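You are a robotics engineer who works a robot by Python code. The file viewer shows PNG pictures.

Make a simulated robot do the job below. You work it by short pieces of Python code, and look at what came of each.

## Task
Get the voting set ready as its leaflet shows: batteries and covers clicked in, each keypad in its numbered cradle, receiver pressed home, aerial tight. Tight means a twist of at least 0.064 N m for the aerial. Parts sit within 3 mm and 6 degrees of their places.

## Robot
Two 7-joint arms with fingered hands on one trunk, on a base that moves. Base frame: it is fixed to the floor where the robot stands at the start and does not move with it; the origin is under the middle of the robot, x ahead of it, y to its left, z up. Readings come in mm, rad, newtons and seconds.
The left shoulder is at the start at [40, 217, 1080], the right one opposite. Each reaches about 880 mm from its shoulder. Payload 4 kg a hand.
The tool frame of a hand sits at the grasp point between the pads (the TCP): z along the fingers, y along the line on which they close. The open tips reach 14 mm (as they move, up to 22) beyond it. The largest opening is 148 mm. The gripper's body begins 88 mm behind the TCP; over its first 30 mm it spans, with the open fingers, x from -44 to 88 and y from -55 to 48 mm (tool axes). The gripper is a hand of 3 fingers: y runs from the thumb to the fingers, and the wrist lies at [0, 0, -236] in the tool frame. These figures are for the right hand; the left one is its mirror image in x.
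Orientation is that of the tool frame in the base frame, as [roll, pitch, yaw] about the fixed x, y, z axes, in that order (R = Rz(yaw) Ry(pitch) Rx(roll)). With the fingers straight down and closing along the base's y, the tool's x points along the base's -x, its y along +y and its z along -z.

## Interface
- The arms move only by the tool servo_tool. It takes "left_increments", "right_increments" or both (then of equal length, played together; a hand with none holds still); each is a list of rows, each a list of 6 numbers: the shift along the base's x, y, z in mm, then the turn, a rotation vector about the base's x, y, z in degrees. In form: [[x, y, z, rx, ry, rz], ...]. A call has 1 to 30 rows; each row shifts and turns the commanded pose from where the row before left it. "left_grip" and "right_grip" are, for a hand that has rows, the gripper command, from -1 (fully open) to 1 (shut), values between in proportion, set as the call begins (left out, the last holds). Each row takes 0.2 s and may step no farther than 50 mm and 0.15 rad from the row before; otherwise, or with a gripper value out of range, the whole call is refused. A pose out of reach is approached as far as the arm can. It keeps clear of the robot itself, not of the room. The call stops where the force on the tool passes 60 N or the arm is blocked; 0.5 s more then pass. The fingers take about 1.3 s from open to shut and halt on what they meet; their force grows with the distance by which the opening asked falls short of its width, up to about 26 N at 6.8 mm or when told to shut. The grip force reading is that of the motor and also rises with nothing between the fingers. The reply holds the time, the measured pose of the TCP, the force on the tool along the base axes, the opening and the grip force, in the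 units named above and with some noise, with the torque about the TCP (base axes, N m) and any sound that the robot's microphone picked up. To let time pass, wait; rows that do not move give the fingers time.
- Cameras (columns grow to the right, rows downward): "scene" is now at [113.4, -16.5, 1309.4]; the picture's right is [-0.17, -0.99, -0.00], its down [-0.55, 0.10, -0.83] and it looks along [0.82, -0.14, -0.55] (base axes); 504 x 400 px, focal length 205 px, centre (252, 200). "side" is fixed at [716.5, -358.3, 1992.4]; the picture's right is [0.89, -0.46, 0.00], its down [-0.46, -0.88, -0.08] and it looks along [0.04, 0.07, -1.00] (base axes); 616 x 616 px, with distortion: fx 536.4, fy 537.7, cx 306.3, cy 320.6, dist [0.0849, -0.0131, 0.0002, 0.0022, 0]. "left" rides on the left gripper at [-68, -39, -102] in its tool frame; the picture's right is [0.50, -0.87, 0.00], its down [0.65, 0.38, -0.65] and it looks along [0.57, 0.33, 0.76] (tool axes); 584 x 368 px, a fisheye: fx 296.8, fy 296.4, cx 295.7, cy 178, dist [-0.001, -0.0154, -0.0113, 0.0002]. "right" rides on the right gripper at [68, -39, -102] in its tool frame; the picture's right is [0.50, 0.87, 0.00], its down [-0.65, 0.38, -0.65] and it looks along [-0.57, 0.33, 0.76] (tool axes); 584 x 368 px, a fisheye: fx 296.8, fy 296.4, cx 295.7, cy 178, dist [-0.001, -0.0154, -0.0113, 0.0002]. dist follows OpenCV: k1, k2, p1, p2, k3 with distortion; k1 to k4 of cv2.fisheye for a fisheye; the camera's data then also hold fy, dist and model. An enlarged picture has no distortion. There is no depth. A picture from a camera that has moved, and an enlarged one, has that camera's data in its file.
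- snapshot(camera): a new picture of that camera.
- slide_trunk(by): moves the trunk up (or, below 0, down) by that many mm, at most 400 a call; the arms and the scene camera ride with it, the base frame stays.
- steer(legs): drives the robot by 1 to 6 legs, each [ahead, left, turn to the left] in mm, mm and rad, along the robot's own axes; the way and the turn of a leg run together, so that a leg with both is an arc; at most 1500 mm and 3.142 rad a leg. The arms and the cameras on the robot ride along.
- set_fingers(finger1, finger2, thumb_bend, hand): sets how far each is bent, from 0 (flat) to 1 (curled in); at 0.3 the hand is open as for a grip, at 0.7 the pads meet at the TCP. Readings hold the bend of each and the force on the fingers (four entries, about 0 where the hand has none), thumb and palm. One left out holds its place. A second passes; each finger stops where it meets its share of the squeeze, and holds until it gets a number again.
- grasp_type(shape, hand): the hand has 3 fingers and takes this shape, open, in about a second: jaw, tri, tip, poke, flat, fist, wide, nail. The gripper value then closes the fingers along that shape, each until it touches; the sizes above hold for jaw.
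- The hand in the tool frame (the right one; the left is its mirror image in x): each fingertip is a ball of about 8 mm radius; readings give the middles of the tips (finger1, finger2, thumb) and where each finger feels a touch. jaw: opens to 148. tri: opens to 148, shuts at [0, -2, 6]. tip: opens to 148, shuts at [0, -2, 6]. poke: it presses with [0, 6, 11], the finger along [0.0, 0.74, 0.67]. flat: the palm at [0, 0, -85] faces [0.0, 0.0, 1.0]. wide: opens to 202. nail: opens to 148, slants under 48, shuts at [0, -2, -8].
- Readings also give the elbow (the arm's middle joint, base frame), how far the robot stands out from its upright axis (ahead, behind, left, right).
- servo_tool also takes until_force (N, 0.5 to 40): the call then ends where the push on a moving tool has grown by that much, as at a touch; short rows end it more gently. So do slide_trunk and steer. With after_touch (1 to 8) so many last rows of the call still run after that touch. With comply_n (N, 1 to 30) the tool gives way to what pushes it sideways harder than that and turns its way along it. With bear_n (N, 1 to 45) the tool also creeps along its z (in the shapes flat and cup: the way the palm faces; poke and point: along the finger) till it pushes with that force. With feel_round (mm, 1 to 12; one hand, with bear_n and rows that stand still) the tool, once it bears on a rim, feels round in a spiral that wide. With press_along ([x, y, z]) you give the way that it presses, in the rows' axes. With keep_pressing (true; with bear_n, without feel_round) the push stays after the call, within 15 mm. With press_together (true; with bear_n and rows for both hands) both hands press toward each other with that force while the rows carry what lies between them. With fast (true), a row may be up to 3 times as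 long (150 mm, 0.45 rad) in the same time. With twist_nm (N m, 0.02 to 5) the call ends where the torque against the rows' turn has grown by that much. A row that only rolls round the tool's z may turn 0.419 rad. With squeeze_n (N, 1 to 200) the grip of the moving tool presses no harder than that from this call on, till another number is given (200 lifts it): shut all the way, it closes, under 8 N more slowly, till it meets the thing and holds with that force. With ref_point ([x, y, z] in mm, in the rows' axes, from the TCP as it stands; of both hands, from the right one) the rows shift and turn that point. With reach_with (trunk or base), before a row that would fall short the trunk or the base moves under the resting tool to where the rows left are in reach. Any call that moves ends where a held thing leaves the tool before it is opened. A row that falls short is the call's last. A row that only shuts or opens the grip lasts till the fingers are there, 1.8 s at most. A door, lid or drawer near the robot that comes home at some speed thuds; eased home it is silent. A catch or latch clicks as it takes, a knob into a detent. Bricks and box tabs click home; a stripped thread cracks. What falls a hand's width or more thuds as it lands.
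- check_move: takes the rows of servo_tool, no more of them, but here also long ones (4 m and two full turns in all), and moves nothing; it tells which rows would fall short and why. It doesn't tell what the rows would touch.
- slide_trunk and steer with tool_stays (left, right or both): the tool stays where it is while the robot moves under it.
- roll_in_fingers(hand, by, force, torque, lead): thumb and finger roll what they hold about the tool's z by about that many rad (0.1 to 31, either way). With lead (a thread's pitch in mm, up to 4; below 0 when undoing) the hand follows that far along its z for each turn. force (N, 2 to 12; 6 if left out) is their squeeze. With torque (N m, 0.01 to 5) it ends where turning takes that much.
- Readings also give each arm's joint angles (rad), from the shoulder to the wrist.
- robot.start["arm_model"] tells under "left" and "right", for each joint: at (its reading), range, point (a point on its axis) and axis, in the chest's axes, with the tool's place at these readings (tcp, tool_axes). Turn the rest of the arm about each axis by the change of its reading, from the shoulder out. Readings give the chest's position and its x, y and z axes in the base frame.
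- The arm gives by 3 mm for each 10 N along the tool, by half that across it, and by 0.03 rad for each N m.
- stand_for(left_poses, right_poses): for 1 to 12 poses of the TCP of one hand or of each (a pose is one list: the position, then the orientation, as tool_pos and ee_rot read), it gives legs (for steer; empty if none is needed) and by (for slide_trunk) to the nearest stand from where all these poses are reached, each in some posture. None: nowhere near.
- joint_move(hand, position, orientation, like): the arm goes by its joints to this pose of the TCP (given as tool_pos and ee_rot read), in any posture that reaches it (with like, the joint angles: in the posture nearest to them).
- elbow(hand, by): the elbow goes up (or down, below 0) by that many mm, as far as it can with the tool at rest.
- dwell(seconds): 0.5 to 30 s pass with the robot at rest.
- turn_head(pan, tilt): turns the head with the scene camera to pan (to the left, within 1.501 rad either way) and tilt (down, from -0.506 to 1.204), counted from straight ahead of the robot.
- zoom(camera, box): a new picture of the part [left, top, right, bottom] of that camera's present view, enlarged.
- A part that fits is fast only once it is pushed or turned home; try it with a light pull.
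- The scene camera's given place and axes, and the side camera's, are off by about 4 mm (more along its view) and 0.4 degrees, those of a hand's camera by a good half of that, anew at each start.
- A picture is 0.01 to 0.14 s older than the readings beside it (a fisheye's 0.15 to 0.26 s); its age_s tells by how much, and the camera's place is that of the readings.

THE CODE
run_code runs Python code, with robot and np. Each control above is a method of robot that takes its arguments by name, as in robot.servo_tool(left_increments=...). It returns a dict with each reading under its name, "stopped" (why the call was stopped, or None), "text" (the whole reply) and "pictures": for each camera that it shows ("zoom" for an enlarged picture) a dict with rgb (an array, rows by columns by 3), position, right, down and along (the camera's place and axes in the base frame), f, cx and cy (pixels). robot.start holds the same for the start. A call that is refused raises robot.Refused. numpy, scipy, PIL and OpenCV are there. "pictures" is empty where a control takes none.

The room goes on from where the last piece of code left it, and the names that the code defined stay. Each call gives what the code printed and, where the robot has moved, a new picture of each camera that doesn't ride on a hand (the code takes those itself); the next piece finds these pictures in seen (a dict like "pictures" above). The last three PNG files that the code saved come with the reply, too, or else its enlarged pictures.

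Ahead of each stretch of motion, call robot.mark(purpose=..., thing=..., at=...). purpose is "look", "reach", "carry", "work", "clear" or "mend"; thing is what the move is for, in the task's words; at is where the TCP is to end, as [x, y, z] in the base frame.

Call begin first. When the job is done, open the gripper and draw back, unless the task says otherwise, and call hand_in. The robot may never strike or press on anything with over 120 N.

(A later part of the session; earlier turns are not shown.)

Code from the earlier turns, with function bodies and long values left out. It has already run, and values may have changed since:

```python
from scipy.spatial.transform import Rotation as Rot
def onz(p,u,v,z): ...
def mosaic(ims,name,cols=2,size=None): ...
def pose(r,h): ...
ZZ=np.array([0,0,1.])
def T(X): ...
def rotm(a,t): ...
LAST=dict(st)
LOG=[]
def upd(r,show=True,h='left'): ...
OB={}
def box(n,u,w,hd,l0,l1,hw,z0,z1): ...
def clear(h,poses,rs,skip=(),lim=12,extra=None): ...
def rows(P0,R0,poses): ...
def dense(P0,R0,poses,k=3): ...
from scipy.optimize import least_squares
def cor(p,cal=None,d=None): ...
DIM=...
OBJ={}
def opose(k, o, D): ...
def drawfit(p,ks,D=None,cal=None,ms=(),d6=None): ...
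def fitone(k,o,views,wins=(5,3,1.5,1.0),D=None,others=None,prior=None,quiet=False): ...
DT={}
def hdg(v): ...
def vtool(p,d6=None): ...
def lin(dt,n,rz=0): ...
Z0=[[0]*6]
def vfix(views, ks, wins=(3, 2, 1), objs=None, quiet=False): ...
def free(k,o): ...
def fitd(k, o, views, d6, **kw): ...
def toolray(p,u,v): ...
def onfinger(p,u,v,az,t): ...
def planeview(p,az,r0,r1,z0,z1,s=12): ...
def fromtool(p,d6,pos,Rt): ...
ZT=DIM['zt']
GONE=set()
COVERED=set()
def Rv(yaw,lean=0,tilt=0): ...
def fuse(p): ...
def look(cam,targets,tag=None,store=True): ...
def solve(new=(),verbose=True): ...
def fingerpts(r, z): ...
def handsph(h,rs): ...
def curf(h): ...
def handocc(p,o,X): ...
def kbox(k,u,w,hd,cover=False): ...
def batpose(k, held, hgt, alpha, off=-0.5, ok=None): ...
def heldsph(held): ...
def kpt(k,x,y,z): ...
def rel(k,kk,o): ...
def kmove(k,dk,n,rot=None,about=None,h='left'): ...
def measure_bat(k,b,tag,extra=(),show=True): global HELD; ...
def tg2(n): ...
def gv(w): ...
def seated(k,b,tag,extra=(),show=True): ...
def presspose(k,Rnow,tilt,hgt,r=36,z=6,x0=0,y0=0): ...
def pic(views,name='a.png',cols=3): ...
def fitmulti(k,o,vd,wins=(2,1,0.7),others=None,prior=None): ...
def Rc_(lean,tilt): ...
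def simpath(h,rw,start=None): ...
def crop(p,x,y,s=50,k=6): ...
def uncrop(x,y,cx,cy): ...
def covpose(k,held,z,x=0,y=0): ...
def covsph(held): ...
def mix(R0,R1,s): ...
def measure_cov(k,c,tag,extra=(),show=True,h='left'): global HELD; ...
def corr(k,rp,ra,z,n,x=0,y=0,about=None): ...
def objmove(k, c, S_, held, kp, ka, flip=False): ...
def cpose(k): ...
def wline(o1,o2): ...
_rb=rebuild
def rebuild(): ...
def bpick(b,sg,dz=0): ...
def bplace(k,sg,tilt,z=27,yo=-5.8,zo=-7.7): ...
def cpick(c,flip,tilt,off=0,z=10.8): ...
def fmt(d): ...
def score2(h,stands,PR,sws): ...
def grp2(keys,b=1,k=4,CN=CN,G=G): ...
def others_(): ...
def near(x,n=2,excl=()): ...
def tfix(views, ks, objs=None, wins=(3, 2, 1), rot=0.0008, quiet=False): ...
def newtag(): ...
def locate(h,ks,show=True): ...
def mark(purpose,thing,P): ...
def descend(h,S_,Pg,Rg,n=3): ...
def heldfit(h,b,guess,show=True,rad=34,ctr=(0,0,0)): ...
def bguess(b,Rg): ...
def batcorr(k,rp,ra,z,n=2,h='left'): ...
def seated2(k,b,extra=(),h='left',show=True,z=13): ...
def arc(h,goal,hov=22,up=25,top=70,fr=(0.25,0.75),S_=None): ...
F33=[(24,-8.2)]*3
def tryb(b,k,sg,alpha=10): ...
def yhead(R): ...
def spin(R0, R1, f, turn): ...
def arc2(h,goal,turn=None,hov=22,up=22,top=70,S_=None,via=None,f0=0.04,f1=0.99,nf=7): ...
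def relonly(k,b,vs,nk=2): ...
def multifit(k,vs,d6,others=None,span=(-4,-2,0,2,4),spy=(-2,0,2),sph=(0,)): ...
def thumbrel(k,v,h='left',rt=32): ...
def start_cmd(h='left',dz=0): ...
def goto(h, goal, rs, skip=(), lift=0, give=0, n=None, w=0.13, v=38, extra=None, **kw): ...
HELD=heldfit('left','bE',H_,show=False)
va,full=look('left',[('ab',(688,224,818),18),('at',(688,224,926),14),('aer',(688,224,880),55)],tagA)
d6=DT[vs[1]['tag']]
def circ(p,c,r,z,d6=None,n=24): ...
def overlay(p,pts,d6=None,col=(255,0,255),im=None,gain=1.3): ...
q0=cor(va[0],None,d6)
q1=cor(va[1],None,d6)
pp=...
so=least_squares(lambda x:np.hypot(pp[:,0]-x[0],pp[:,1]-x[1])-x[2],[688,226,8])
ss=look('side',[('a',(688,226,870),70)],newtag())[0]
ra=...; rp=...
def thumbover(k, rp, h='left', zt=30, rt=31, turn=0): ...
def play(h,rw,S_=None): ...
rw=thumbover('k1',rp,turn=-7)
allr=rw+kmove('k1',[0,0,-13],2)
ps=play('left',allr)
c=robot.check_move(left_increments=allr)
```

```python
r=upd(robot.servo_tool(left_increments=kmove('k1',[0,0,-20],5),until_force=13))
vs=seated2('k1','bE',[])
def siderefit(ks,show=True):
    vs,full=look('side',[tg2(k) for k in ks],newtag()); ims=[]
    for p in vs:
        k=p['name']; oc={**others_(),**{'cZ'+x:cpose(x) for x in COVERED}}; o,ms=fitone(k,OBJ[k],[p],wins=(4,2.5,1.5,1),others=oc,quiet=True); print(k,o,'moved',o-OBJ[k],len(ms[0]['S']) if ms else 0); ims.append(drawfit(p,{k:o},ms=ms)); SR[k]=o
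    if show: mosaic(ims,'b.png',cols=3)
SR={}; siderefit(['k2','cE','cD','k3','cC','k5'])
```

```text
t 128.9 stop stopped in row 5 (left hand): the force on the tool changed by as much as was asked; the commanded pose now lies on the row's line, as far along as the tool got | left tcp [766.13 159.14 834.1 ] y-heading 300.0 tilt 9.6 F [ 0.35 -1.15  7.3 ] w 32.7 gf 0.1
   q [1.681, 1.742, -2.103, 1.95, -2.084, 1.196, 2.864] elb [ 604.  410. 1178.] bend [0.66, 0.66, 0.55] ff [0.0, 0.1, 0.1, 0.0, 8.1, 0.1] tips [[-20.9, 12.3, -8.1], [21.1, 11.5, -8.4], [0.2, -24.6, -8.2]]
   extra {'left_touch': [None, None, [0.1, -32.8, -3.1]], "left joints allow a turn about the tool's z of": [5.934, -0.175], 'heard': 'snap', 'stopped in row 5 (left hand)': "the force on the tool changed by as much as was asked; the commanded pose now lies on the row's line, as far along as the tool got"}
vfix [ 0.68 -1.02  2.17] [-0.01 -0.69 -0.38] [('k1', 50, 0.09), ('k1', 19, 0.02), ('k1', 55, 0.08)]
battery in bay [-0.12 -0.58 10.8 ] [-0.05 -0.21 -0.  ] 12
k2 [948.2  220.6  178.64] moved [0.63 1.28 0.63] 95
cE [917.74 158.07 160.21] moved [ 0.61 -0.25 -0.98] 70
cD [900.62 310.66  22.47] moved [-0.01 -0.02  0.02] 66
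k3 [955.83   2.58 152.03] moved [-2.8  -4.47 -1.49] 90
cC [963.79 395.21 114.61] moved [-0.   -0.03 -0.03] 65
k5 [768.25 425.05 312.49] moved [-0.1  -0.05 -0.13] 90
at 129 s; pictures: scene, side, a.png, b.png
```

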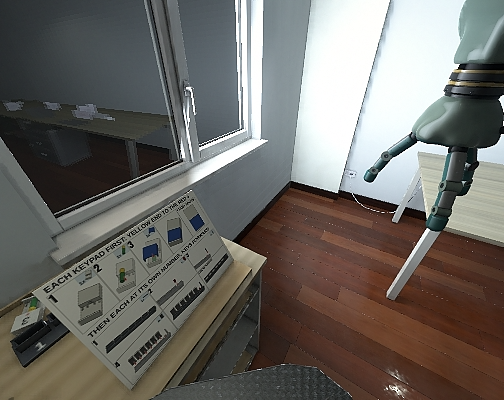

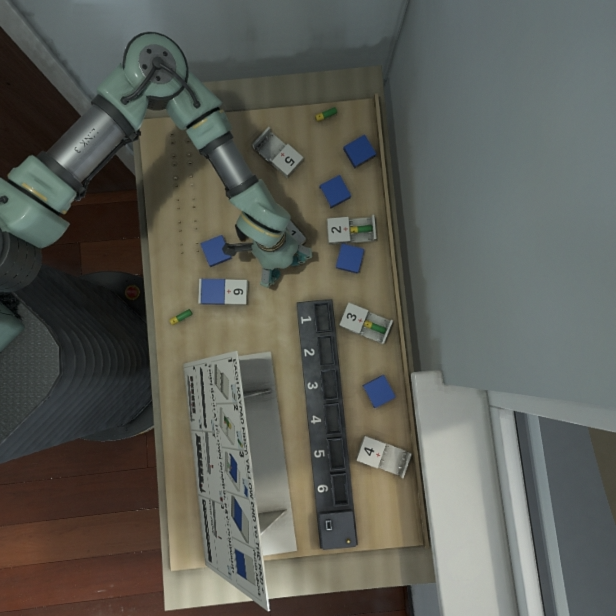

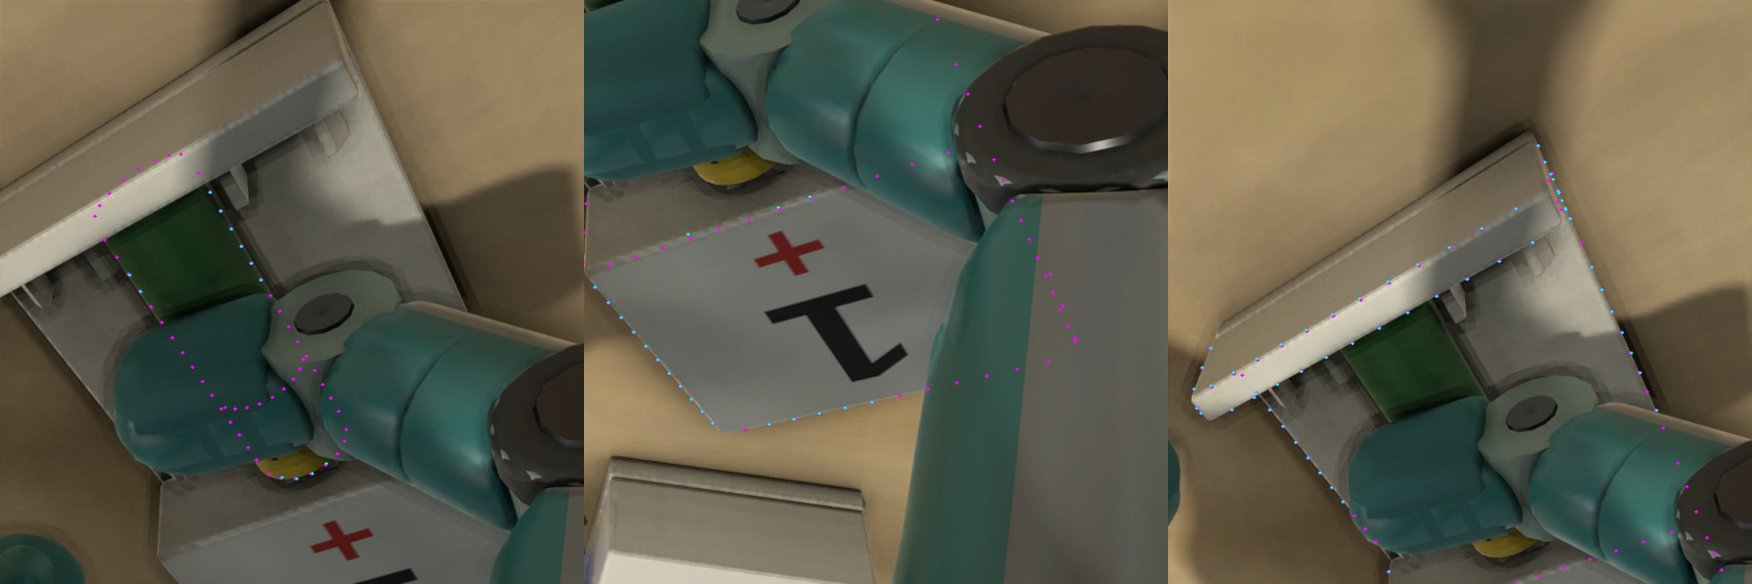

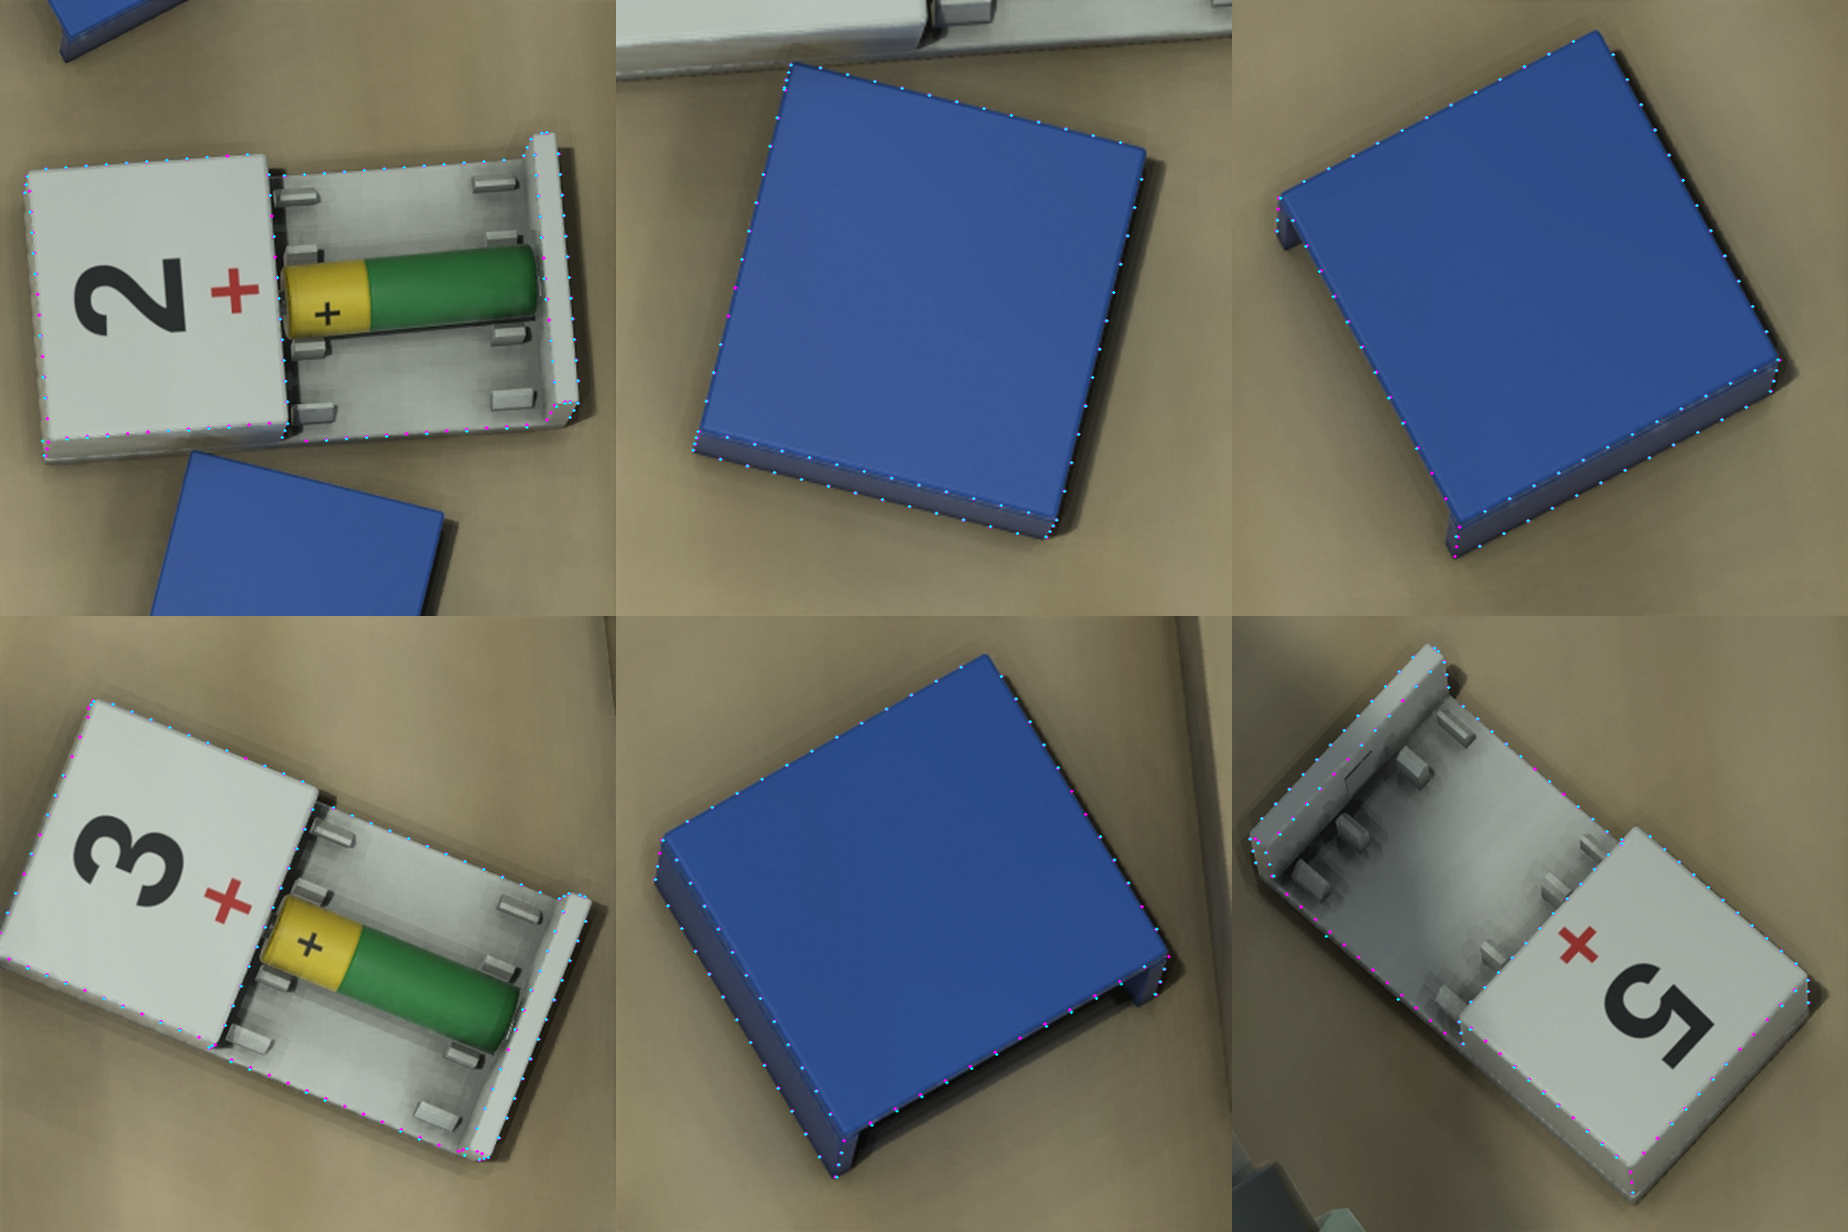

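```python
for k in ('k2','cE','k3'): OBJ[k]=SR[k]
def rebuild():
    _rb(); box('rail',1008,30,0,-4.5,4.5,480,ZT,830.5); OB['aerial']=(np.array([686.3,228,867.2]),np.array([5.,5.,55.5]),np.eye(3))
    if 'aerial' in GONE: OB.pop('aerial')
    if 'recv' in GONE: OB.pop('recv')
rebuild(); print(OB.keys())
FC=[(43.7,6),(43.7,6),(64.7,6)]; FH=[(40.4,6),(40.4,6),(64.7,6)]
Pg,Rg=cpick('cD',1,16); print(T(Pg),yhead(Rg),clear('left',[(Pg,Rg)],FC,skip=('table',)))
def cguess(c,Pg,Rg): Po,Ro=opose(c,OBJ[c],DIM); return Rg.T@(Po-Pg),Rg.T@Ro
H_=cguess('cD',Pg,Rg); print(H_)
for j,(P_,R_) in enumerate(covpose('k2',H_,5.3)): print(j,T(P_),yhead(R_),clear('left',[(P_,R_)],FH,skip=('table','cD')))
rw=goto('left',(Pg,Rg),F33,skip=('k1',),lift=12,give=4.5,top=40,up=10,nf=3,hov=28,via=(15,-15,0)); print(np.round(rw,1))
```

```text
dict_keys(['aerial', 'recv', 'dock', 'rail', 'wall', 'lwall', 'sill', 'lfoot', 'table', 'leaf', 'handle', 'wall2', 'glass', 'k6h', 'k6e', 'k6f', 'k6p1', 'k6p2', 'k1h', 'k1e', 'k1f', 'k1p1', 'k1p2', 'k5h', 'k5e', 'k5f', 'k5p1', 'k5p2', 'k2h', 'k2e', 'k2f', 'k2p1', 'k2p2', 'k3h', 'k3e', 'k3f', 'k3p1', 'k3p2', 'k4h', 'k4e', 'k4f', 'k4p1', 'k4p2', 'bB', 'bF', 'cA', 'cC', 'cD', 'cE', 'cF'])
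[916.6  317.28 833.76] 202.4504535256031 {'k2h': (7.3, 0, 14), 'cD': (1.9, 0, 11)}
(array([-0.  , 22.68, 16.38]), array([[-0.  , -1.  ,  0.  ],
       [-0.96,  0.  , -0.28],
       [ 0.28, -0.  , -0.96]]))
0 [930.92 221.01 839.06] 358.64396045558834 {'wall': (27.0, 0, 33), 'k2h': (10.7, 0, 20), 'k2f': (5.8, 0, 10), 'k2p2': (11.1, 0, 1), 'cE': (-1.6, 0, 1)}
1 [965.48 220.19 839.06] 178.64396045558834 {'k2f': (5.8, 0, 10), 'k2p1': (11.1, 0, 11), 'cE': (-2.9, 0, 11)}
17 rows; clear {'aerial': (31.1, 0, 26)}
  chk: every row is in reach
  sim: q end [ 1.54  1.69 -1.9   1.39 -2.1   1.25  0.69] max err 0.0 elbow end [ 616.  400. 1186.] w range 376.0 413.0 zmin 1178.0 leaf 233
[[  0.    0.   16.5   0.    0.    0. ]
 [  3.4   1.6   8.9   0.9   0.1  -3.4]
 [ 12.    1.9  14.6   1.5  -0.1  -5.9]
 [ 20.3   1.9  14.3   1.8  -0.2  -6.9]
 [ 17.2   2.8   2.2   1.7  -0.5  -6.9]
 [ 15.5   3.7   0.    1.6  -0.8  -6.9]
 [ 14.7   4.5   0.    1.6  -0.8  -6.9]
 [ 14.3   5.2   0.    1.6  -0.8  -6.9]
 [ 14.    5.8   0.    1.5  -1.   -6.9]
 [ 13.7   7.1   0.    1.   -1.5  -6.9]
 [ 13.4   8.3   0.    1.   -1.5  -6.9]
 [ 13.    9.1   0.    1.   -1.5  -6.9]
 [ 12.6   9.4  -0.    1.   -1.5  -6.9]
 [ 12.8  11.5  -1.3   0.3  -1.8  -6.9]
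 [ 12.1  11.6  -4.3   0.3  -1.8  -6.9]
 [  7.2   5.1  -6.3   0.2  -1.2  -4.7]
 [  2.3   1.  -12.5   0.   -0.2  -0.8]]
at 129 s; pictures: scene, side
```

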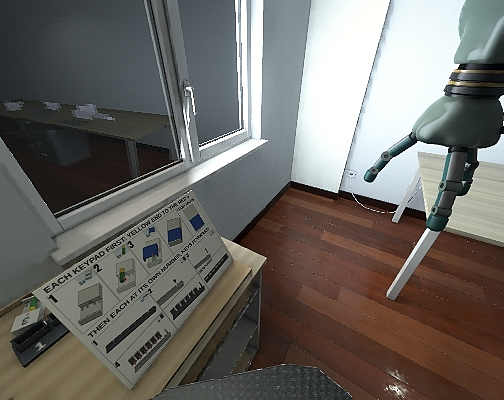

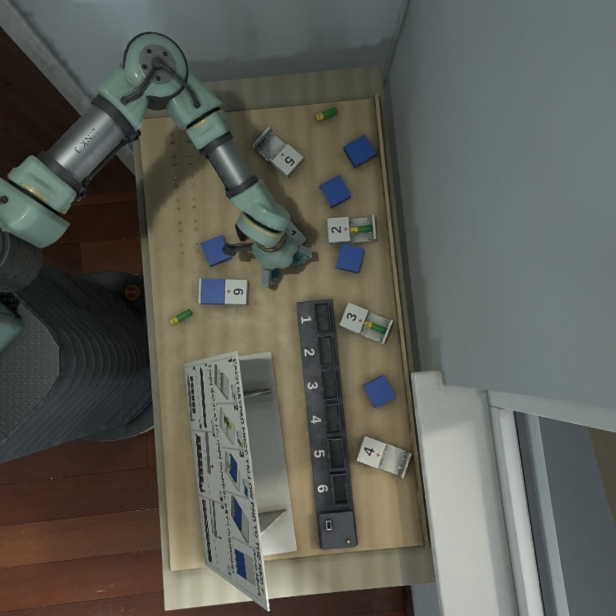

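```python
mark('reach','cover for keypad 2',Pg)
r=upd(robot.servo_tool(left_increments=rw,squeeze_n=12))
r=upd(robot.set_fingers(finger1=.515,finger2=.515,thumb_bend=.4,hand='left'))
S_=locate('left',['cD','k2','cC']); print('tool',T(S_[0]),'goal',T(Pg),yhead(S_[1]),yhead(Rg))
```

```text
t 133.0 stop None | left tcp [915.54 319.65 862.5 ] y-heading 202.6 tilt 15.4 F [ 0.63  0.04 -0.3 ] w 33.4 gf 0.0
   q [1.564, 1.705, -1.922, 1.391, -2.098, 1.255, 0.674] elb [ 614.  400. 1185.] bend [0.66, 0.66, 0.55] ff [0.1, 0.1, 0.0, 0.1, 0.0, 0.0] tips [[-20.9, 12.3, -8.1], [21.1, 11.5, -8.4], [0.2, -24.6, -8.2]]
   extra {"left joints allow a turn about the tool's z of": [3.665, -2.269]}
t 134.5 stop None | left tcp [915.64 319.15 862.3 ] y-heading 202.6 tilt 15.4 F [ 0.06 -0.41  0.2 ] w 62.6 gf 0.0
   q [1.564, 1.703, -1.923, 1.391, -2.096, 1.255, 0.675] elb [ 617.  400. 1186.] bend [0.57, 0.58, 0.4] ff [0.0, 0.1, 0.0, 0.0, 0.1, 0.0] tips [[-28.9, 17.5, 0.8], [29.1, 17.2, 0.0], [-0.1, -55.4, 4.4]]
   extra {'left_mean force': [-0.06, -0.26, -0.07], 'right_mean force': [-0.03, 0.0, -0.09]}
tfix [0.96 0.09 0.31] [-0.01  0.01 -0.05] [('cD', 41, 0.13), ('k2', 68, 0.05), ('cC', 44, 0.03)]
tool [916.7  318.09 862.45] goal [916.6  317.28 833.76] 202.62845449921332 202.4504535256031
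at 134 s; pictures: scene, side, a.png
```

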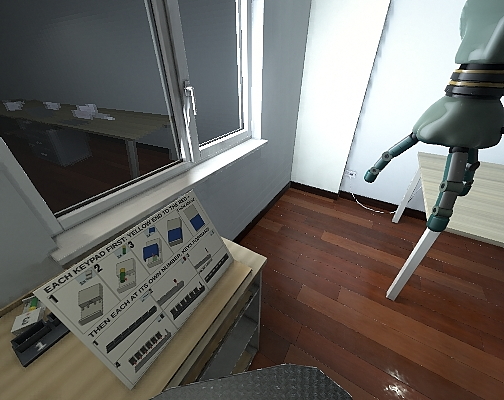

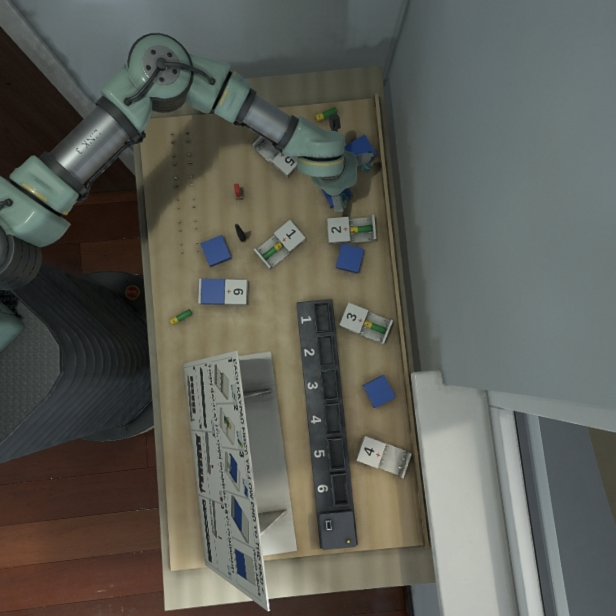

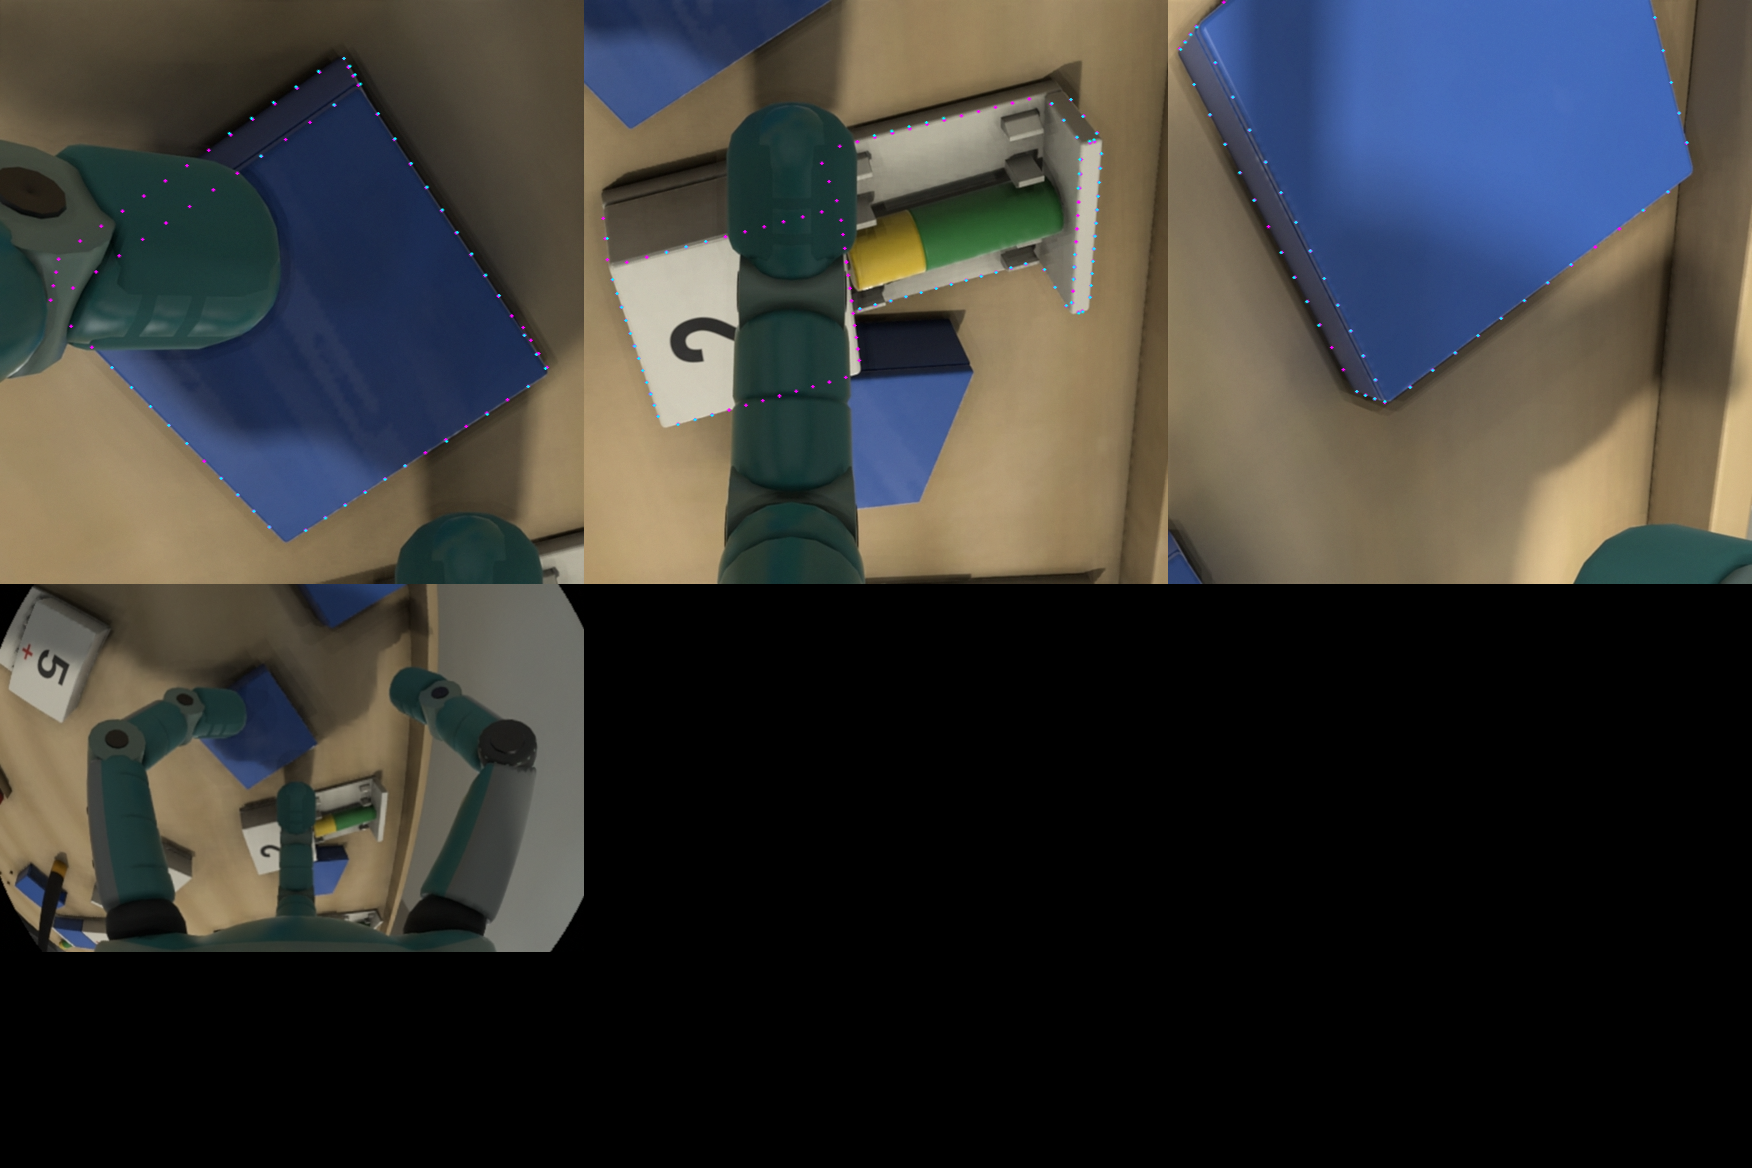

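```python
s=robot.snapshot(camera='left'); print({k:s[k] for k in s if k in('time','left_bend','left_fingertips','left_width','left_shape')}); print(s['text'][:600])
for L in LOG:
    if 41<L['time']<53 or 62<L['time']<70: print(L['time'],L['left_shape'],L['left_bend'],L['left_fingertips'],L['left_width'],L['left_finger forces'])
mosaic([s['pictures']['left']],'a.png',cols=1)
```

```text
{}
taken
41.9 nail [0.57, 0.57, 0.46] [[-30.8, 17.7, -3.6], [30.3, 18.0, -3.2], [-0.6, -36.0, -4.0]] 55.4 [0.0, 0.0, 0.0, 0.0, 5.9, 0.0]
43.1 nail [0.57, 0.57, 0.44] [[-30.8, 17.7, -3.6], [30.3, 18.0, -3.2], [0.2, -36.1, -3.6]] 56.6 [0.1, 0.0, 0.1, 0.1, 0.0, 0.0]
46.7 nail [0.39, 0.39, 0.41] [[-56.0, 32.2, 6.1], [55.5, 32.0, 5.4], [-0.6, -64.7, 5.6]] 111.8 [0.1, 0.0, 0.0, 0.0, 0.0, 0.0]
48.3 fingers [0.51, 0.51, 0.41] [[-37.9, 22.3, 6.2], [38.0, 20.9, 6.1], [-0.6, -64.7, 5.6]] 79.3 [0.1, 0.0, 0.0, 0.1, 0.1, 0.1]
49.6 fingers [0.51, 0.51, 0.41] [[-37.9, 22.3, 6.2], [38.0, 20.9, 6.1], [-0.6, -64.7, 5.6]] 79.3 [0.2, 0.0, 0.1, 0.0, 0.0, 0.0]
51.1 fingers [0.54, 0.54, 0.41] [[-32.9, 17.6, 7.2], [32.0, 18.2, 7.3], [-0.6, -64.7, 5.6]] 73.7 [6.7, 6.4, 0.1, 0.0, 0.1, 0.0]
62.5 fingers [0.54, 0.54, 0.41] [[-34.5, 17.2, 7.4], [32.6, 18.1, 6.8], [-0.6, -64.7, 5.6]] 74.2 [5.6, 5.0, 0.0, 0.1, 0.1, 0.1]
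64.0 fingers [0.53, 0.54, 0.41] [[-32.8, 18.6, 6.6], [32.6, 18.1, 6.8], [-0.6, -64.7, 5.6]] 74.5 [4.9, 5.0, 0.0, 0.0, 0.0, 0.0]
64.5 fingers [0.53, 0.54, 0.41] [[-32.8, 18.6, 6.6], [32.6, 18.1, 6.8], [-0.6, -64.7, 5.6]] 74.5 [4.9, 5.0, 0.0, 0.1, 0.0, 0.0]
65.8 nail [0.47, 0.48, 0.47] [[-43.4, 25.0, 6.5], [42.8, 25.4, 6.6], [0.0, -51.3, 5.8]] 84.4 [0.0, 0.0, 0.0, 0.0, 0.0, 0.1]
68.7 nail [0.66, 0.66, 0.54] [[-21.2, 11.6, -8.6], [21.7, 12.6, -8.1], [0.0, -24.6, -8.3]] 32.0 [0.0, 0.0, 0.0, 0.0, 0.0, 0.1]
69.7 nail [0.66, 0.66, 0.54] [[-21.2, 11.6, -8.6], [21.7, 12.6, -8.1], [0.0, -24.6, -8.3]] 32.0 [0.1, 0.0, 0.0, 0.0, 0.0, 0.1]
at 134 s; pictures: a.png
```

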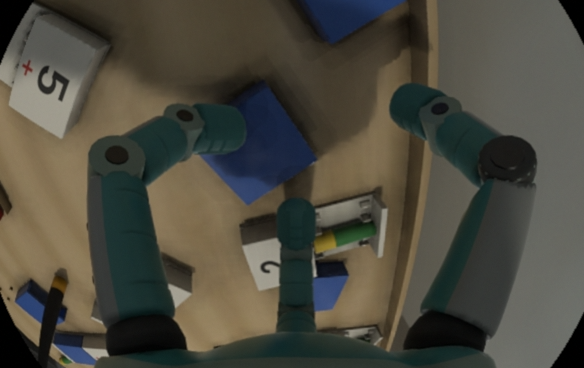

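```python
r=upd(robot.set_fingers(finger1=.515,finger2=.515,thumb_bend=.4,hand='left')); print(r['left_shape'])
```

```text
t 135.5 stop None | left tcp [915.6  319.24 862.3 ] y-heading 202.6 tilt 15.4 F [-0.72 -0.08  0.5 ] w 78.0 gf 0.1
   q [1.564, 1.703, -1.923, 1.391, -2.096, 1.255, 0.675] elb [ 617.  400. 1186.] bend [0.52, 0.52, 0.42] ff [0.0, 0.0, 0.1, 0.0, 0.1, 0.0] tips [[-36.9, 20.1, 6.3], [35.4, 20.8, 5.5], [0.7, -63.8, 6.3]]
   extra {'left_mean force': [-0.12, 0.04, 0.36], 'right_mean force': [-0.05, 0.01, 0.01]}
fingers
at 136 s; pictures: scene, side
```

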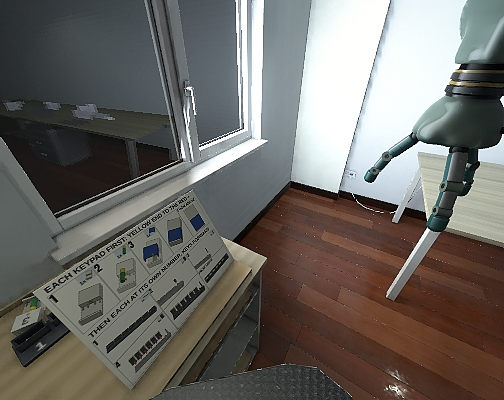

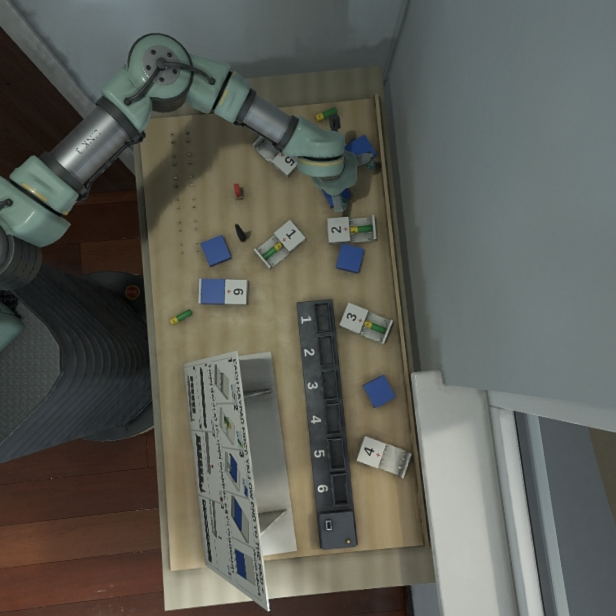

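```python
PC=np.array([0,18.6,6.7]); Pg,Rg=cpick('cD',1,16)
S_=locate('left',['cD','k2','cC'],show=False)
r=upd(robot.servo_tool(left_increments=descend('left',S_,Pg,Rg,n=3)+Z0))
S_=locate('left',['cD','k2','cC'],show=False); print('tool',T(S_[0]),'goal',T(Pg))
if np.linalg.norm(S_[0]-Pg)<2.5:
    r=upd(robot.set_fingers(finger1=.565,finger2=.565,hand='left'))
    HELD=heldfit('left','cD',cguess('cD',*S_),rad=44,ctr=(0,0,9)); print(HELD)
```

```text
tfix [0.98 0.09 0.33] [-0.01  0.02 -0.06] [('cD', 46, 0.16), ('k2', 66, 0.04), ('cC', 47, 0.04)]
t 136.7 stop None | left tcp [914.26 318.82 834.4 ] y-heading 202.2 tilt 15.8 F [-0.32  0.52 -0.4 ] w 78.5 gf 0.1
   q [1.529, 1.677, -2.0, 1.377, -2.035, 1.112, 0.749] elb [ 618.  396. 1186.] bend [0.51, 0.51, 0.42] ff [0.0, 0.0, 0.0, 0.1, 0.0, 0.1] tips [[-36.9, 20.1, 6.3], [38.1, 20.7, 5.6], [0.7, -63.8, 6.3]]
   extra {"left joints allow a turn about the tool's z of": [3.665, -2.269]}
tfix [ 1.07  1.83 -0.13] [ 0.01  0.02 -0.06] [('cD', 56, 0.08), ('k2', 72, 0.07), ('cC', 44, 0.11)]
tool [914.87 316.91 835.03] goal [915.45 316.8  834.13]
t 137.7 stop None | left tcp [914.39 318.76 834.3 ] y-heading 202.2 tilt 15.8 F [ 0.39 -0.7  -0.2 ] w 73.0 gf 6.4
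   q [1.529, 1.677, -2.002, 1.377, -2.035, 1.11, 0.75] elb [ 618.  396. 1186.] bend [0.55, 0.54, 0.42] ff [6.3, 6.3, 0.1, 0.1, 0.0, 0.0] tips [[-32.3, 18.6, 6.4], [34.1, 18.2, 6.5], [0.7, -63.8, 6.3]]
   extra {'left_mean force': [0.0, 0.19, -0.02], 'left_touch': [[-25.8, 18.4, 6.1], [27.8, 18.5, 5.8], None], 'right_mean force': [-0.24, 0.04, -0.16]}
held [ 0.42 18.23 17.43] [-0.01 -0.97  0.26] n 40 change [ 2.6  1.   1.5  0.1 -0.7 -0.4]
(array([ 0.42, 18.23, 17.43]), array([[-0.01, -1.  , -0.01],
       [-0.97,  0.01, -0.26],
       [ 0.26,  0.  , -0.97]]))
at 138 s; pictures: scene, side, a.png
```

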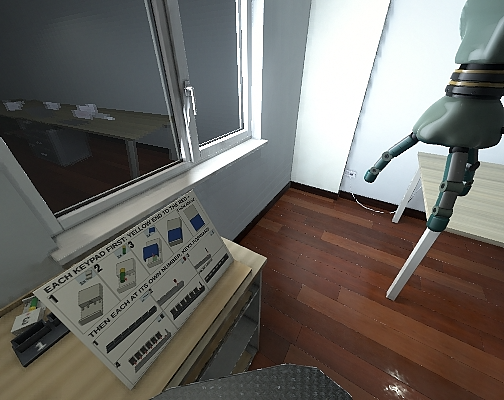

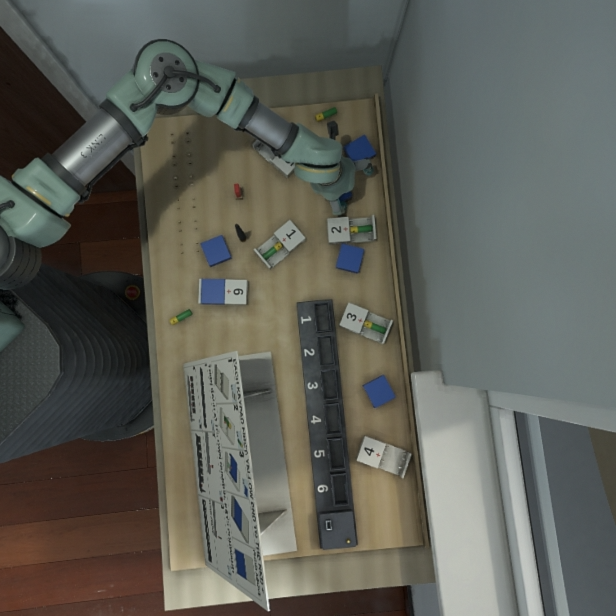

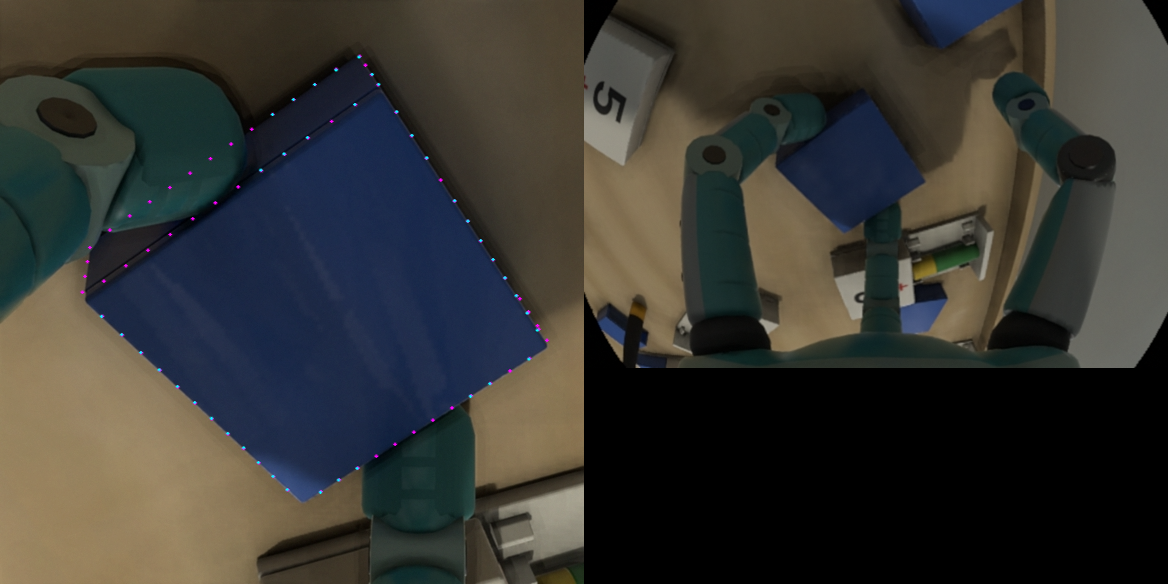

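```python
GONE.add('cD'); rebuild()
Pp,Rp=objmove('k2','cD',None,HELD,(-2.5,0,28),(0,4.3,0),flip=True); print(T(Pp),yhead(Rp))
rw=goto('left',(Pp,Rp),FH,extra=covsph(HELD),skip=('table',),hov=0,top=12,up=26,f0=0,nf=3); print(np.round(rw,1))
mark('carry','cover onto keypad 2',objmove('k2','cD',None,HELD,(0,0,5.3),(0,0,0),flip=True)[0])
r=upd(robot.servo_tool(left_increments=rw+Z0))
rp,ra,vs=measure_cov('k2','cD',newtag(),['cC'])
```

```text
[962.07 220.49 862.29] 178.13463350869625
6 rows; clear {'k2h': (8.2, 17, 38), 'k2e': (8.4, 17, 44)}
  chk: every row is in reach
  sim: q end [ 1.53  1.52 -1.92  1.32 -2.01  1.09  0.43] max err 0.0 elbow end [ 657.  351. 1184.] w range 351.0 399.0 zmin 1184.0 leaf 318
[[  0.1  -1.   18.7  -0.    0.    0. ]
 [  1.3 -19.2  21.2   0.1  -0.7  -4.4]
 [  2.3 -33.    0.1  -0.   -1.1  -7.3]
 [  2.3 -33.1   0.   -0.2  -1.1  -7.3]
 [  1.5 -21.6   1.   -0.2  -0.7  -4.8]
 [  0.1  -1.1 -13.   -0.   -0.   -0.2]]
t 139.5 stop None | left tcp [962.25 219.55 864.3 ] y-heading 178.3 tilt 19.9 F [ 0.54 -0.54 -0.1 ] w 74.0 gf 7.0
   q [1.484, 1.539, -1.857, 1.342, -2.026, 1.091, 0.435] elb [ 651.  353. 1186.] bend [0.54, 0.54, 0.42] ff [6.7, 6.7, 0.1, 0.0, 0.0, 0.0] tips [[-32.6, 18.7, 6.5], [34.1, 18.2, 6.5], [0.7, -63.8, 6.3]]
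   extra {'left_touch': [[-26.0, 18.7, 7.0], [27.6, 17.1, 7.6], None], "left joints allow a turn about the tool's z of": [3.316, -2.443]}
not in view cC
vfix [ 1.01  0.16 -0.17] [ 0.   -0.   -0.01] [('k2', 14, 0.03), ('k2', 20, 0.03)]
held [ 0.92 20.17 17.99] n 45 rel [-2.49  1.6  28.94] [-179.08   -3.56   -1.28]
at 139 s; pictures: scene, side, a.png
```

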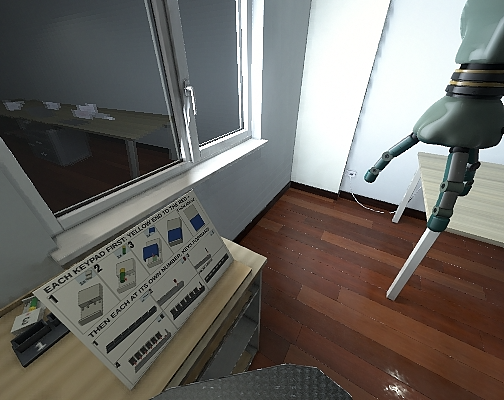

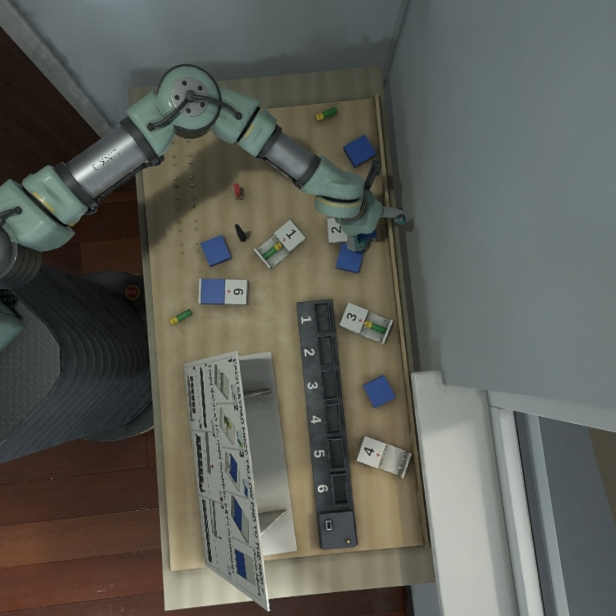

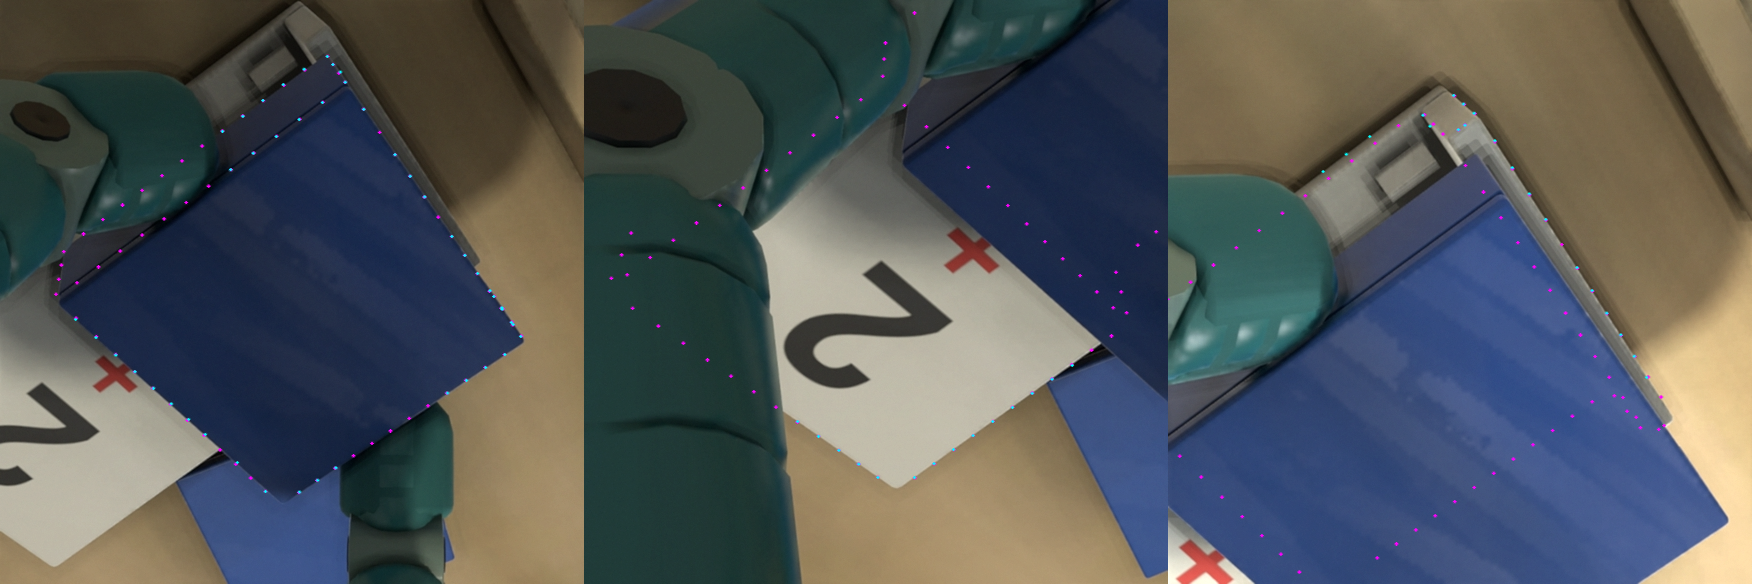

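```python
def covrows(k,c,v,seq,flip):
    S_=vtool(v,DT[v['tag']]); return rows(*S_,[objmove(k,c,None,HELD,(x,y,z),(0,pt,0),flip=flip) for x,y,z,pt in seq])
rw=covrows('k2','cD',vs[0],[(-1.9,0,25.5,4.4),(-1.6,0,22.0,4.5)],True); print(np.round(rw,2))
r=upd(robot.servo_tool(left_increments=rw+Z0))
rp,ra,vs=measure_cov('k2','cD',newtag(),['cE'])
```

```text
[[-0.51  1.18 -3.24  0.85 -1.27 -0.83]
 [-0.31  0.13 -3.48 -0.04 -0.09 -0.  ]]
t 140.3 stop None | left tcp [961.74 221.61 856.8 ] y-heading 176.8 tilt 20.9 F [-0.37  0.93  0.  ] w 74.0 gf 6.0
   q [1.466, 1.538, -1.868, 1.363, -2.061, 1.061, 0.469] elb [ 654.  356. 1185.] bend [0.54, 0.54, 0.42] ff [6.8, 6.7, 0.0, 0.0, 0.1, 0.1] tips [[-32.6, 18.7, 6.5], [34.1, 18.2, 6.5], [0.7, -63.8, 6.3]]
   extra {'left_touch': [[-26.8, 19.5, 7.0], [28.7, 18.5, 6.8], None], "left joints allow a turn about the tool's z of": [3.491, -2.443]}
vfix [ 1.67  0.76 -0.43] [-0.03  0.   -0.03] [('k2', 14, 0.03), ('k2', 22, 0.03), ('cE', 21, 0.08)]
held [ 0.99 20.35 18.26] n 39 rel [-1.68  0.34 21.5 ] [-179.92   -4.08    1.19]
at 140 s; pictures: scene, side, a.png
```

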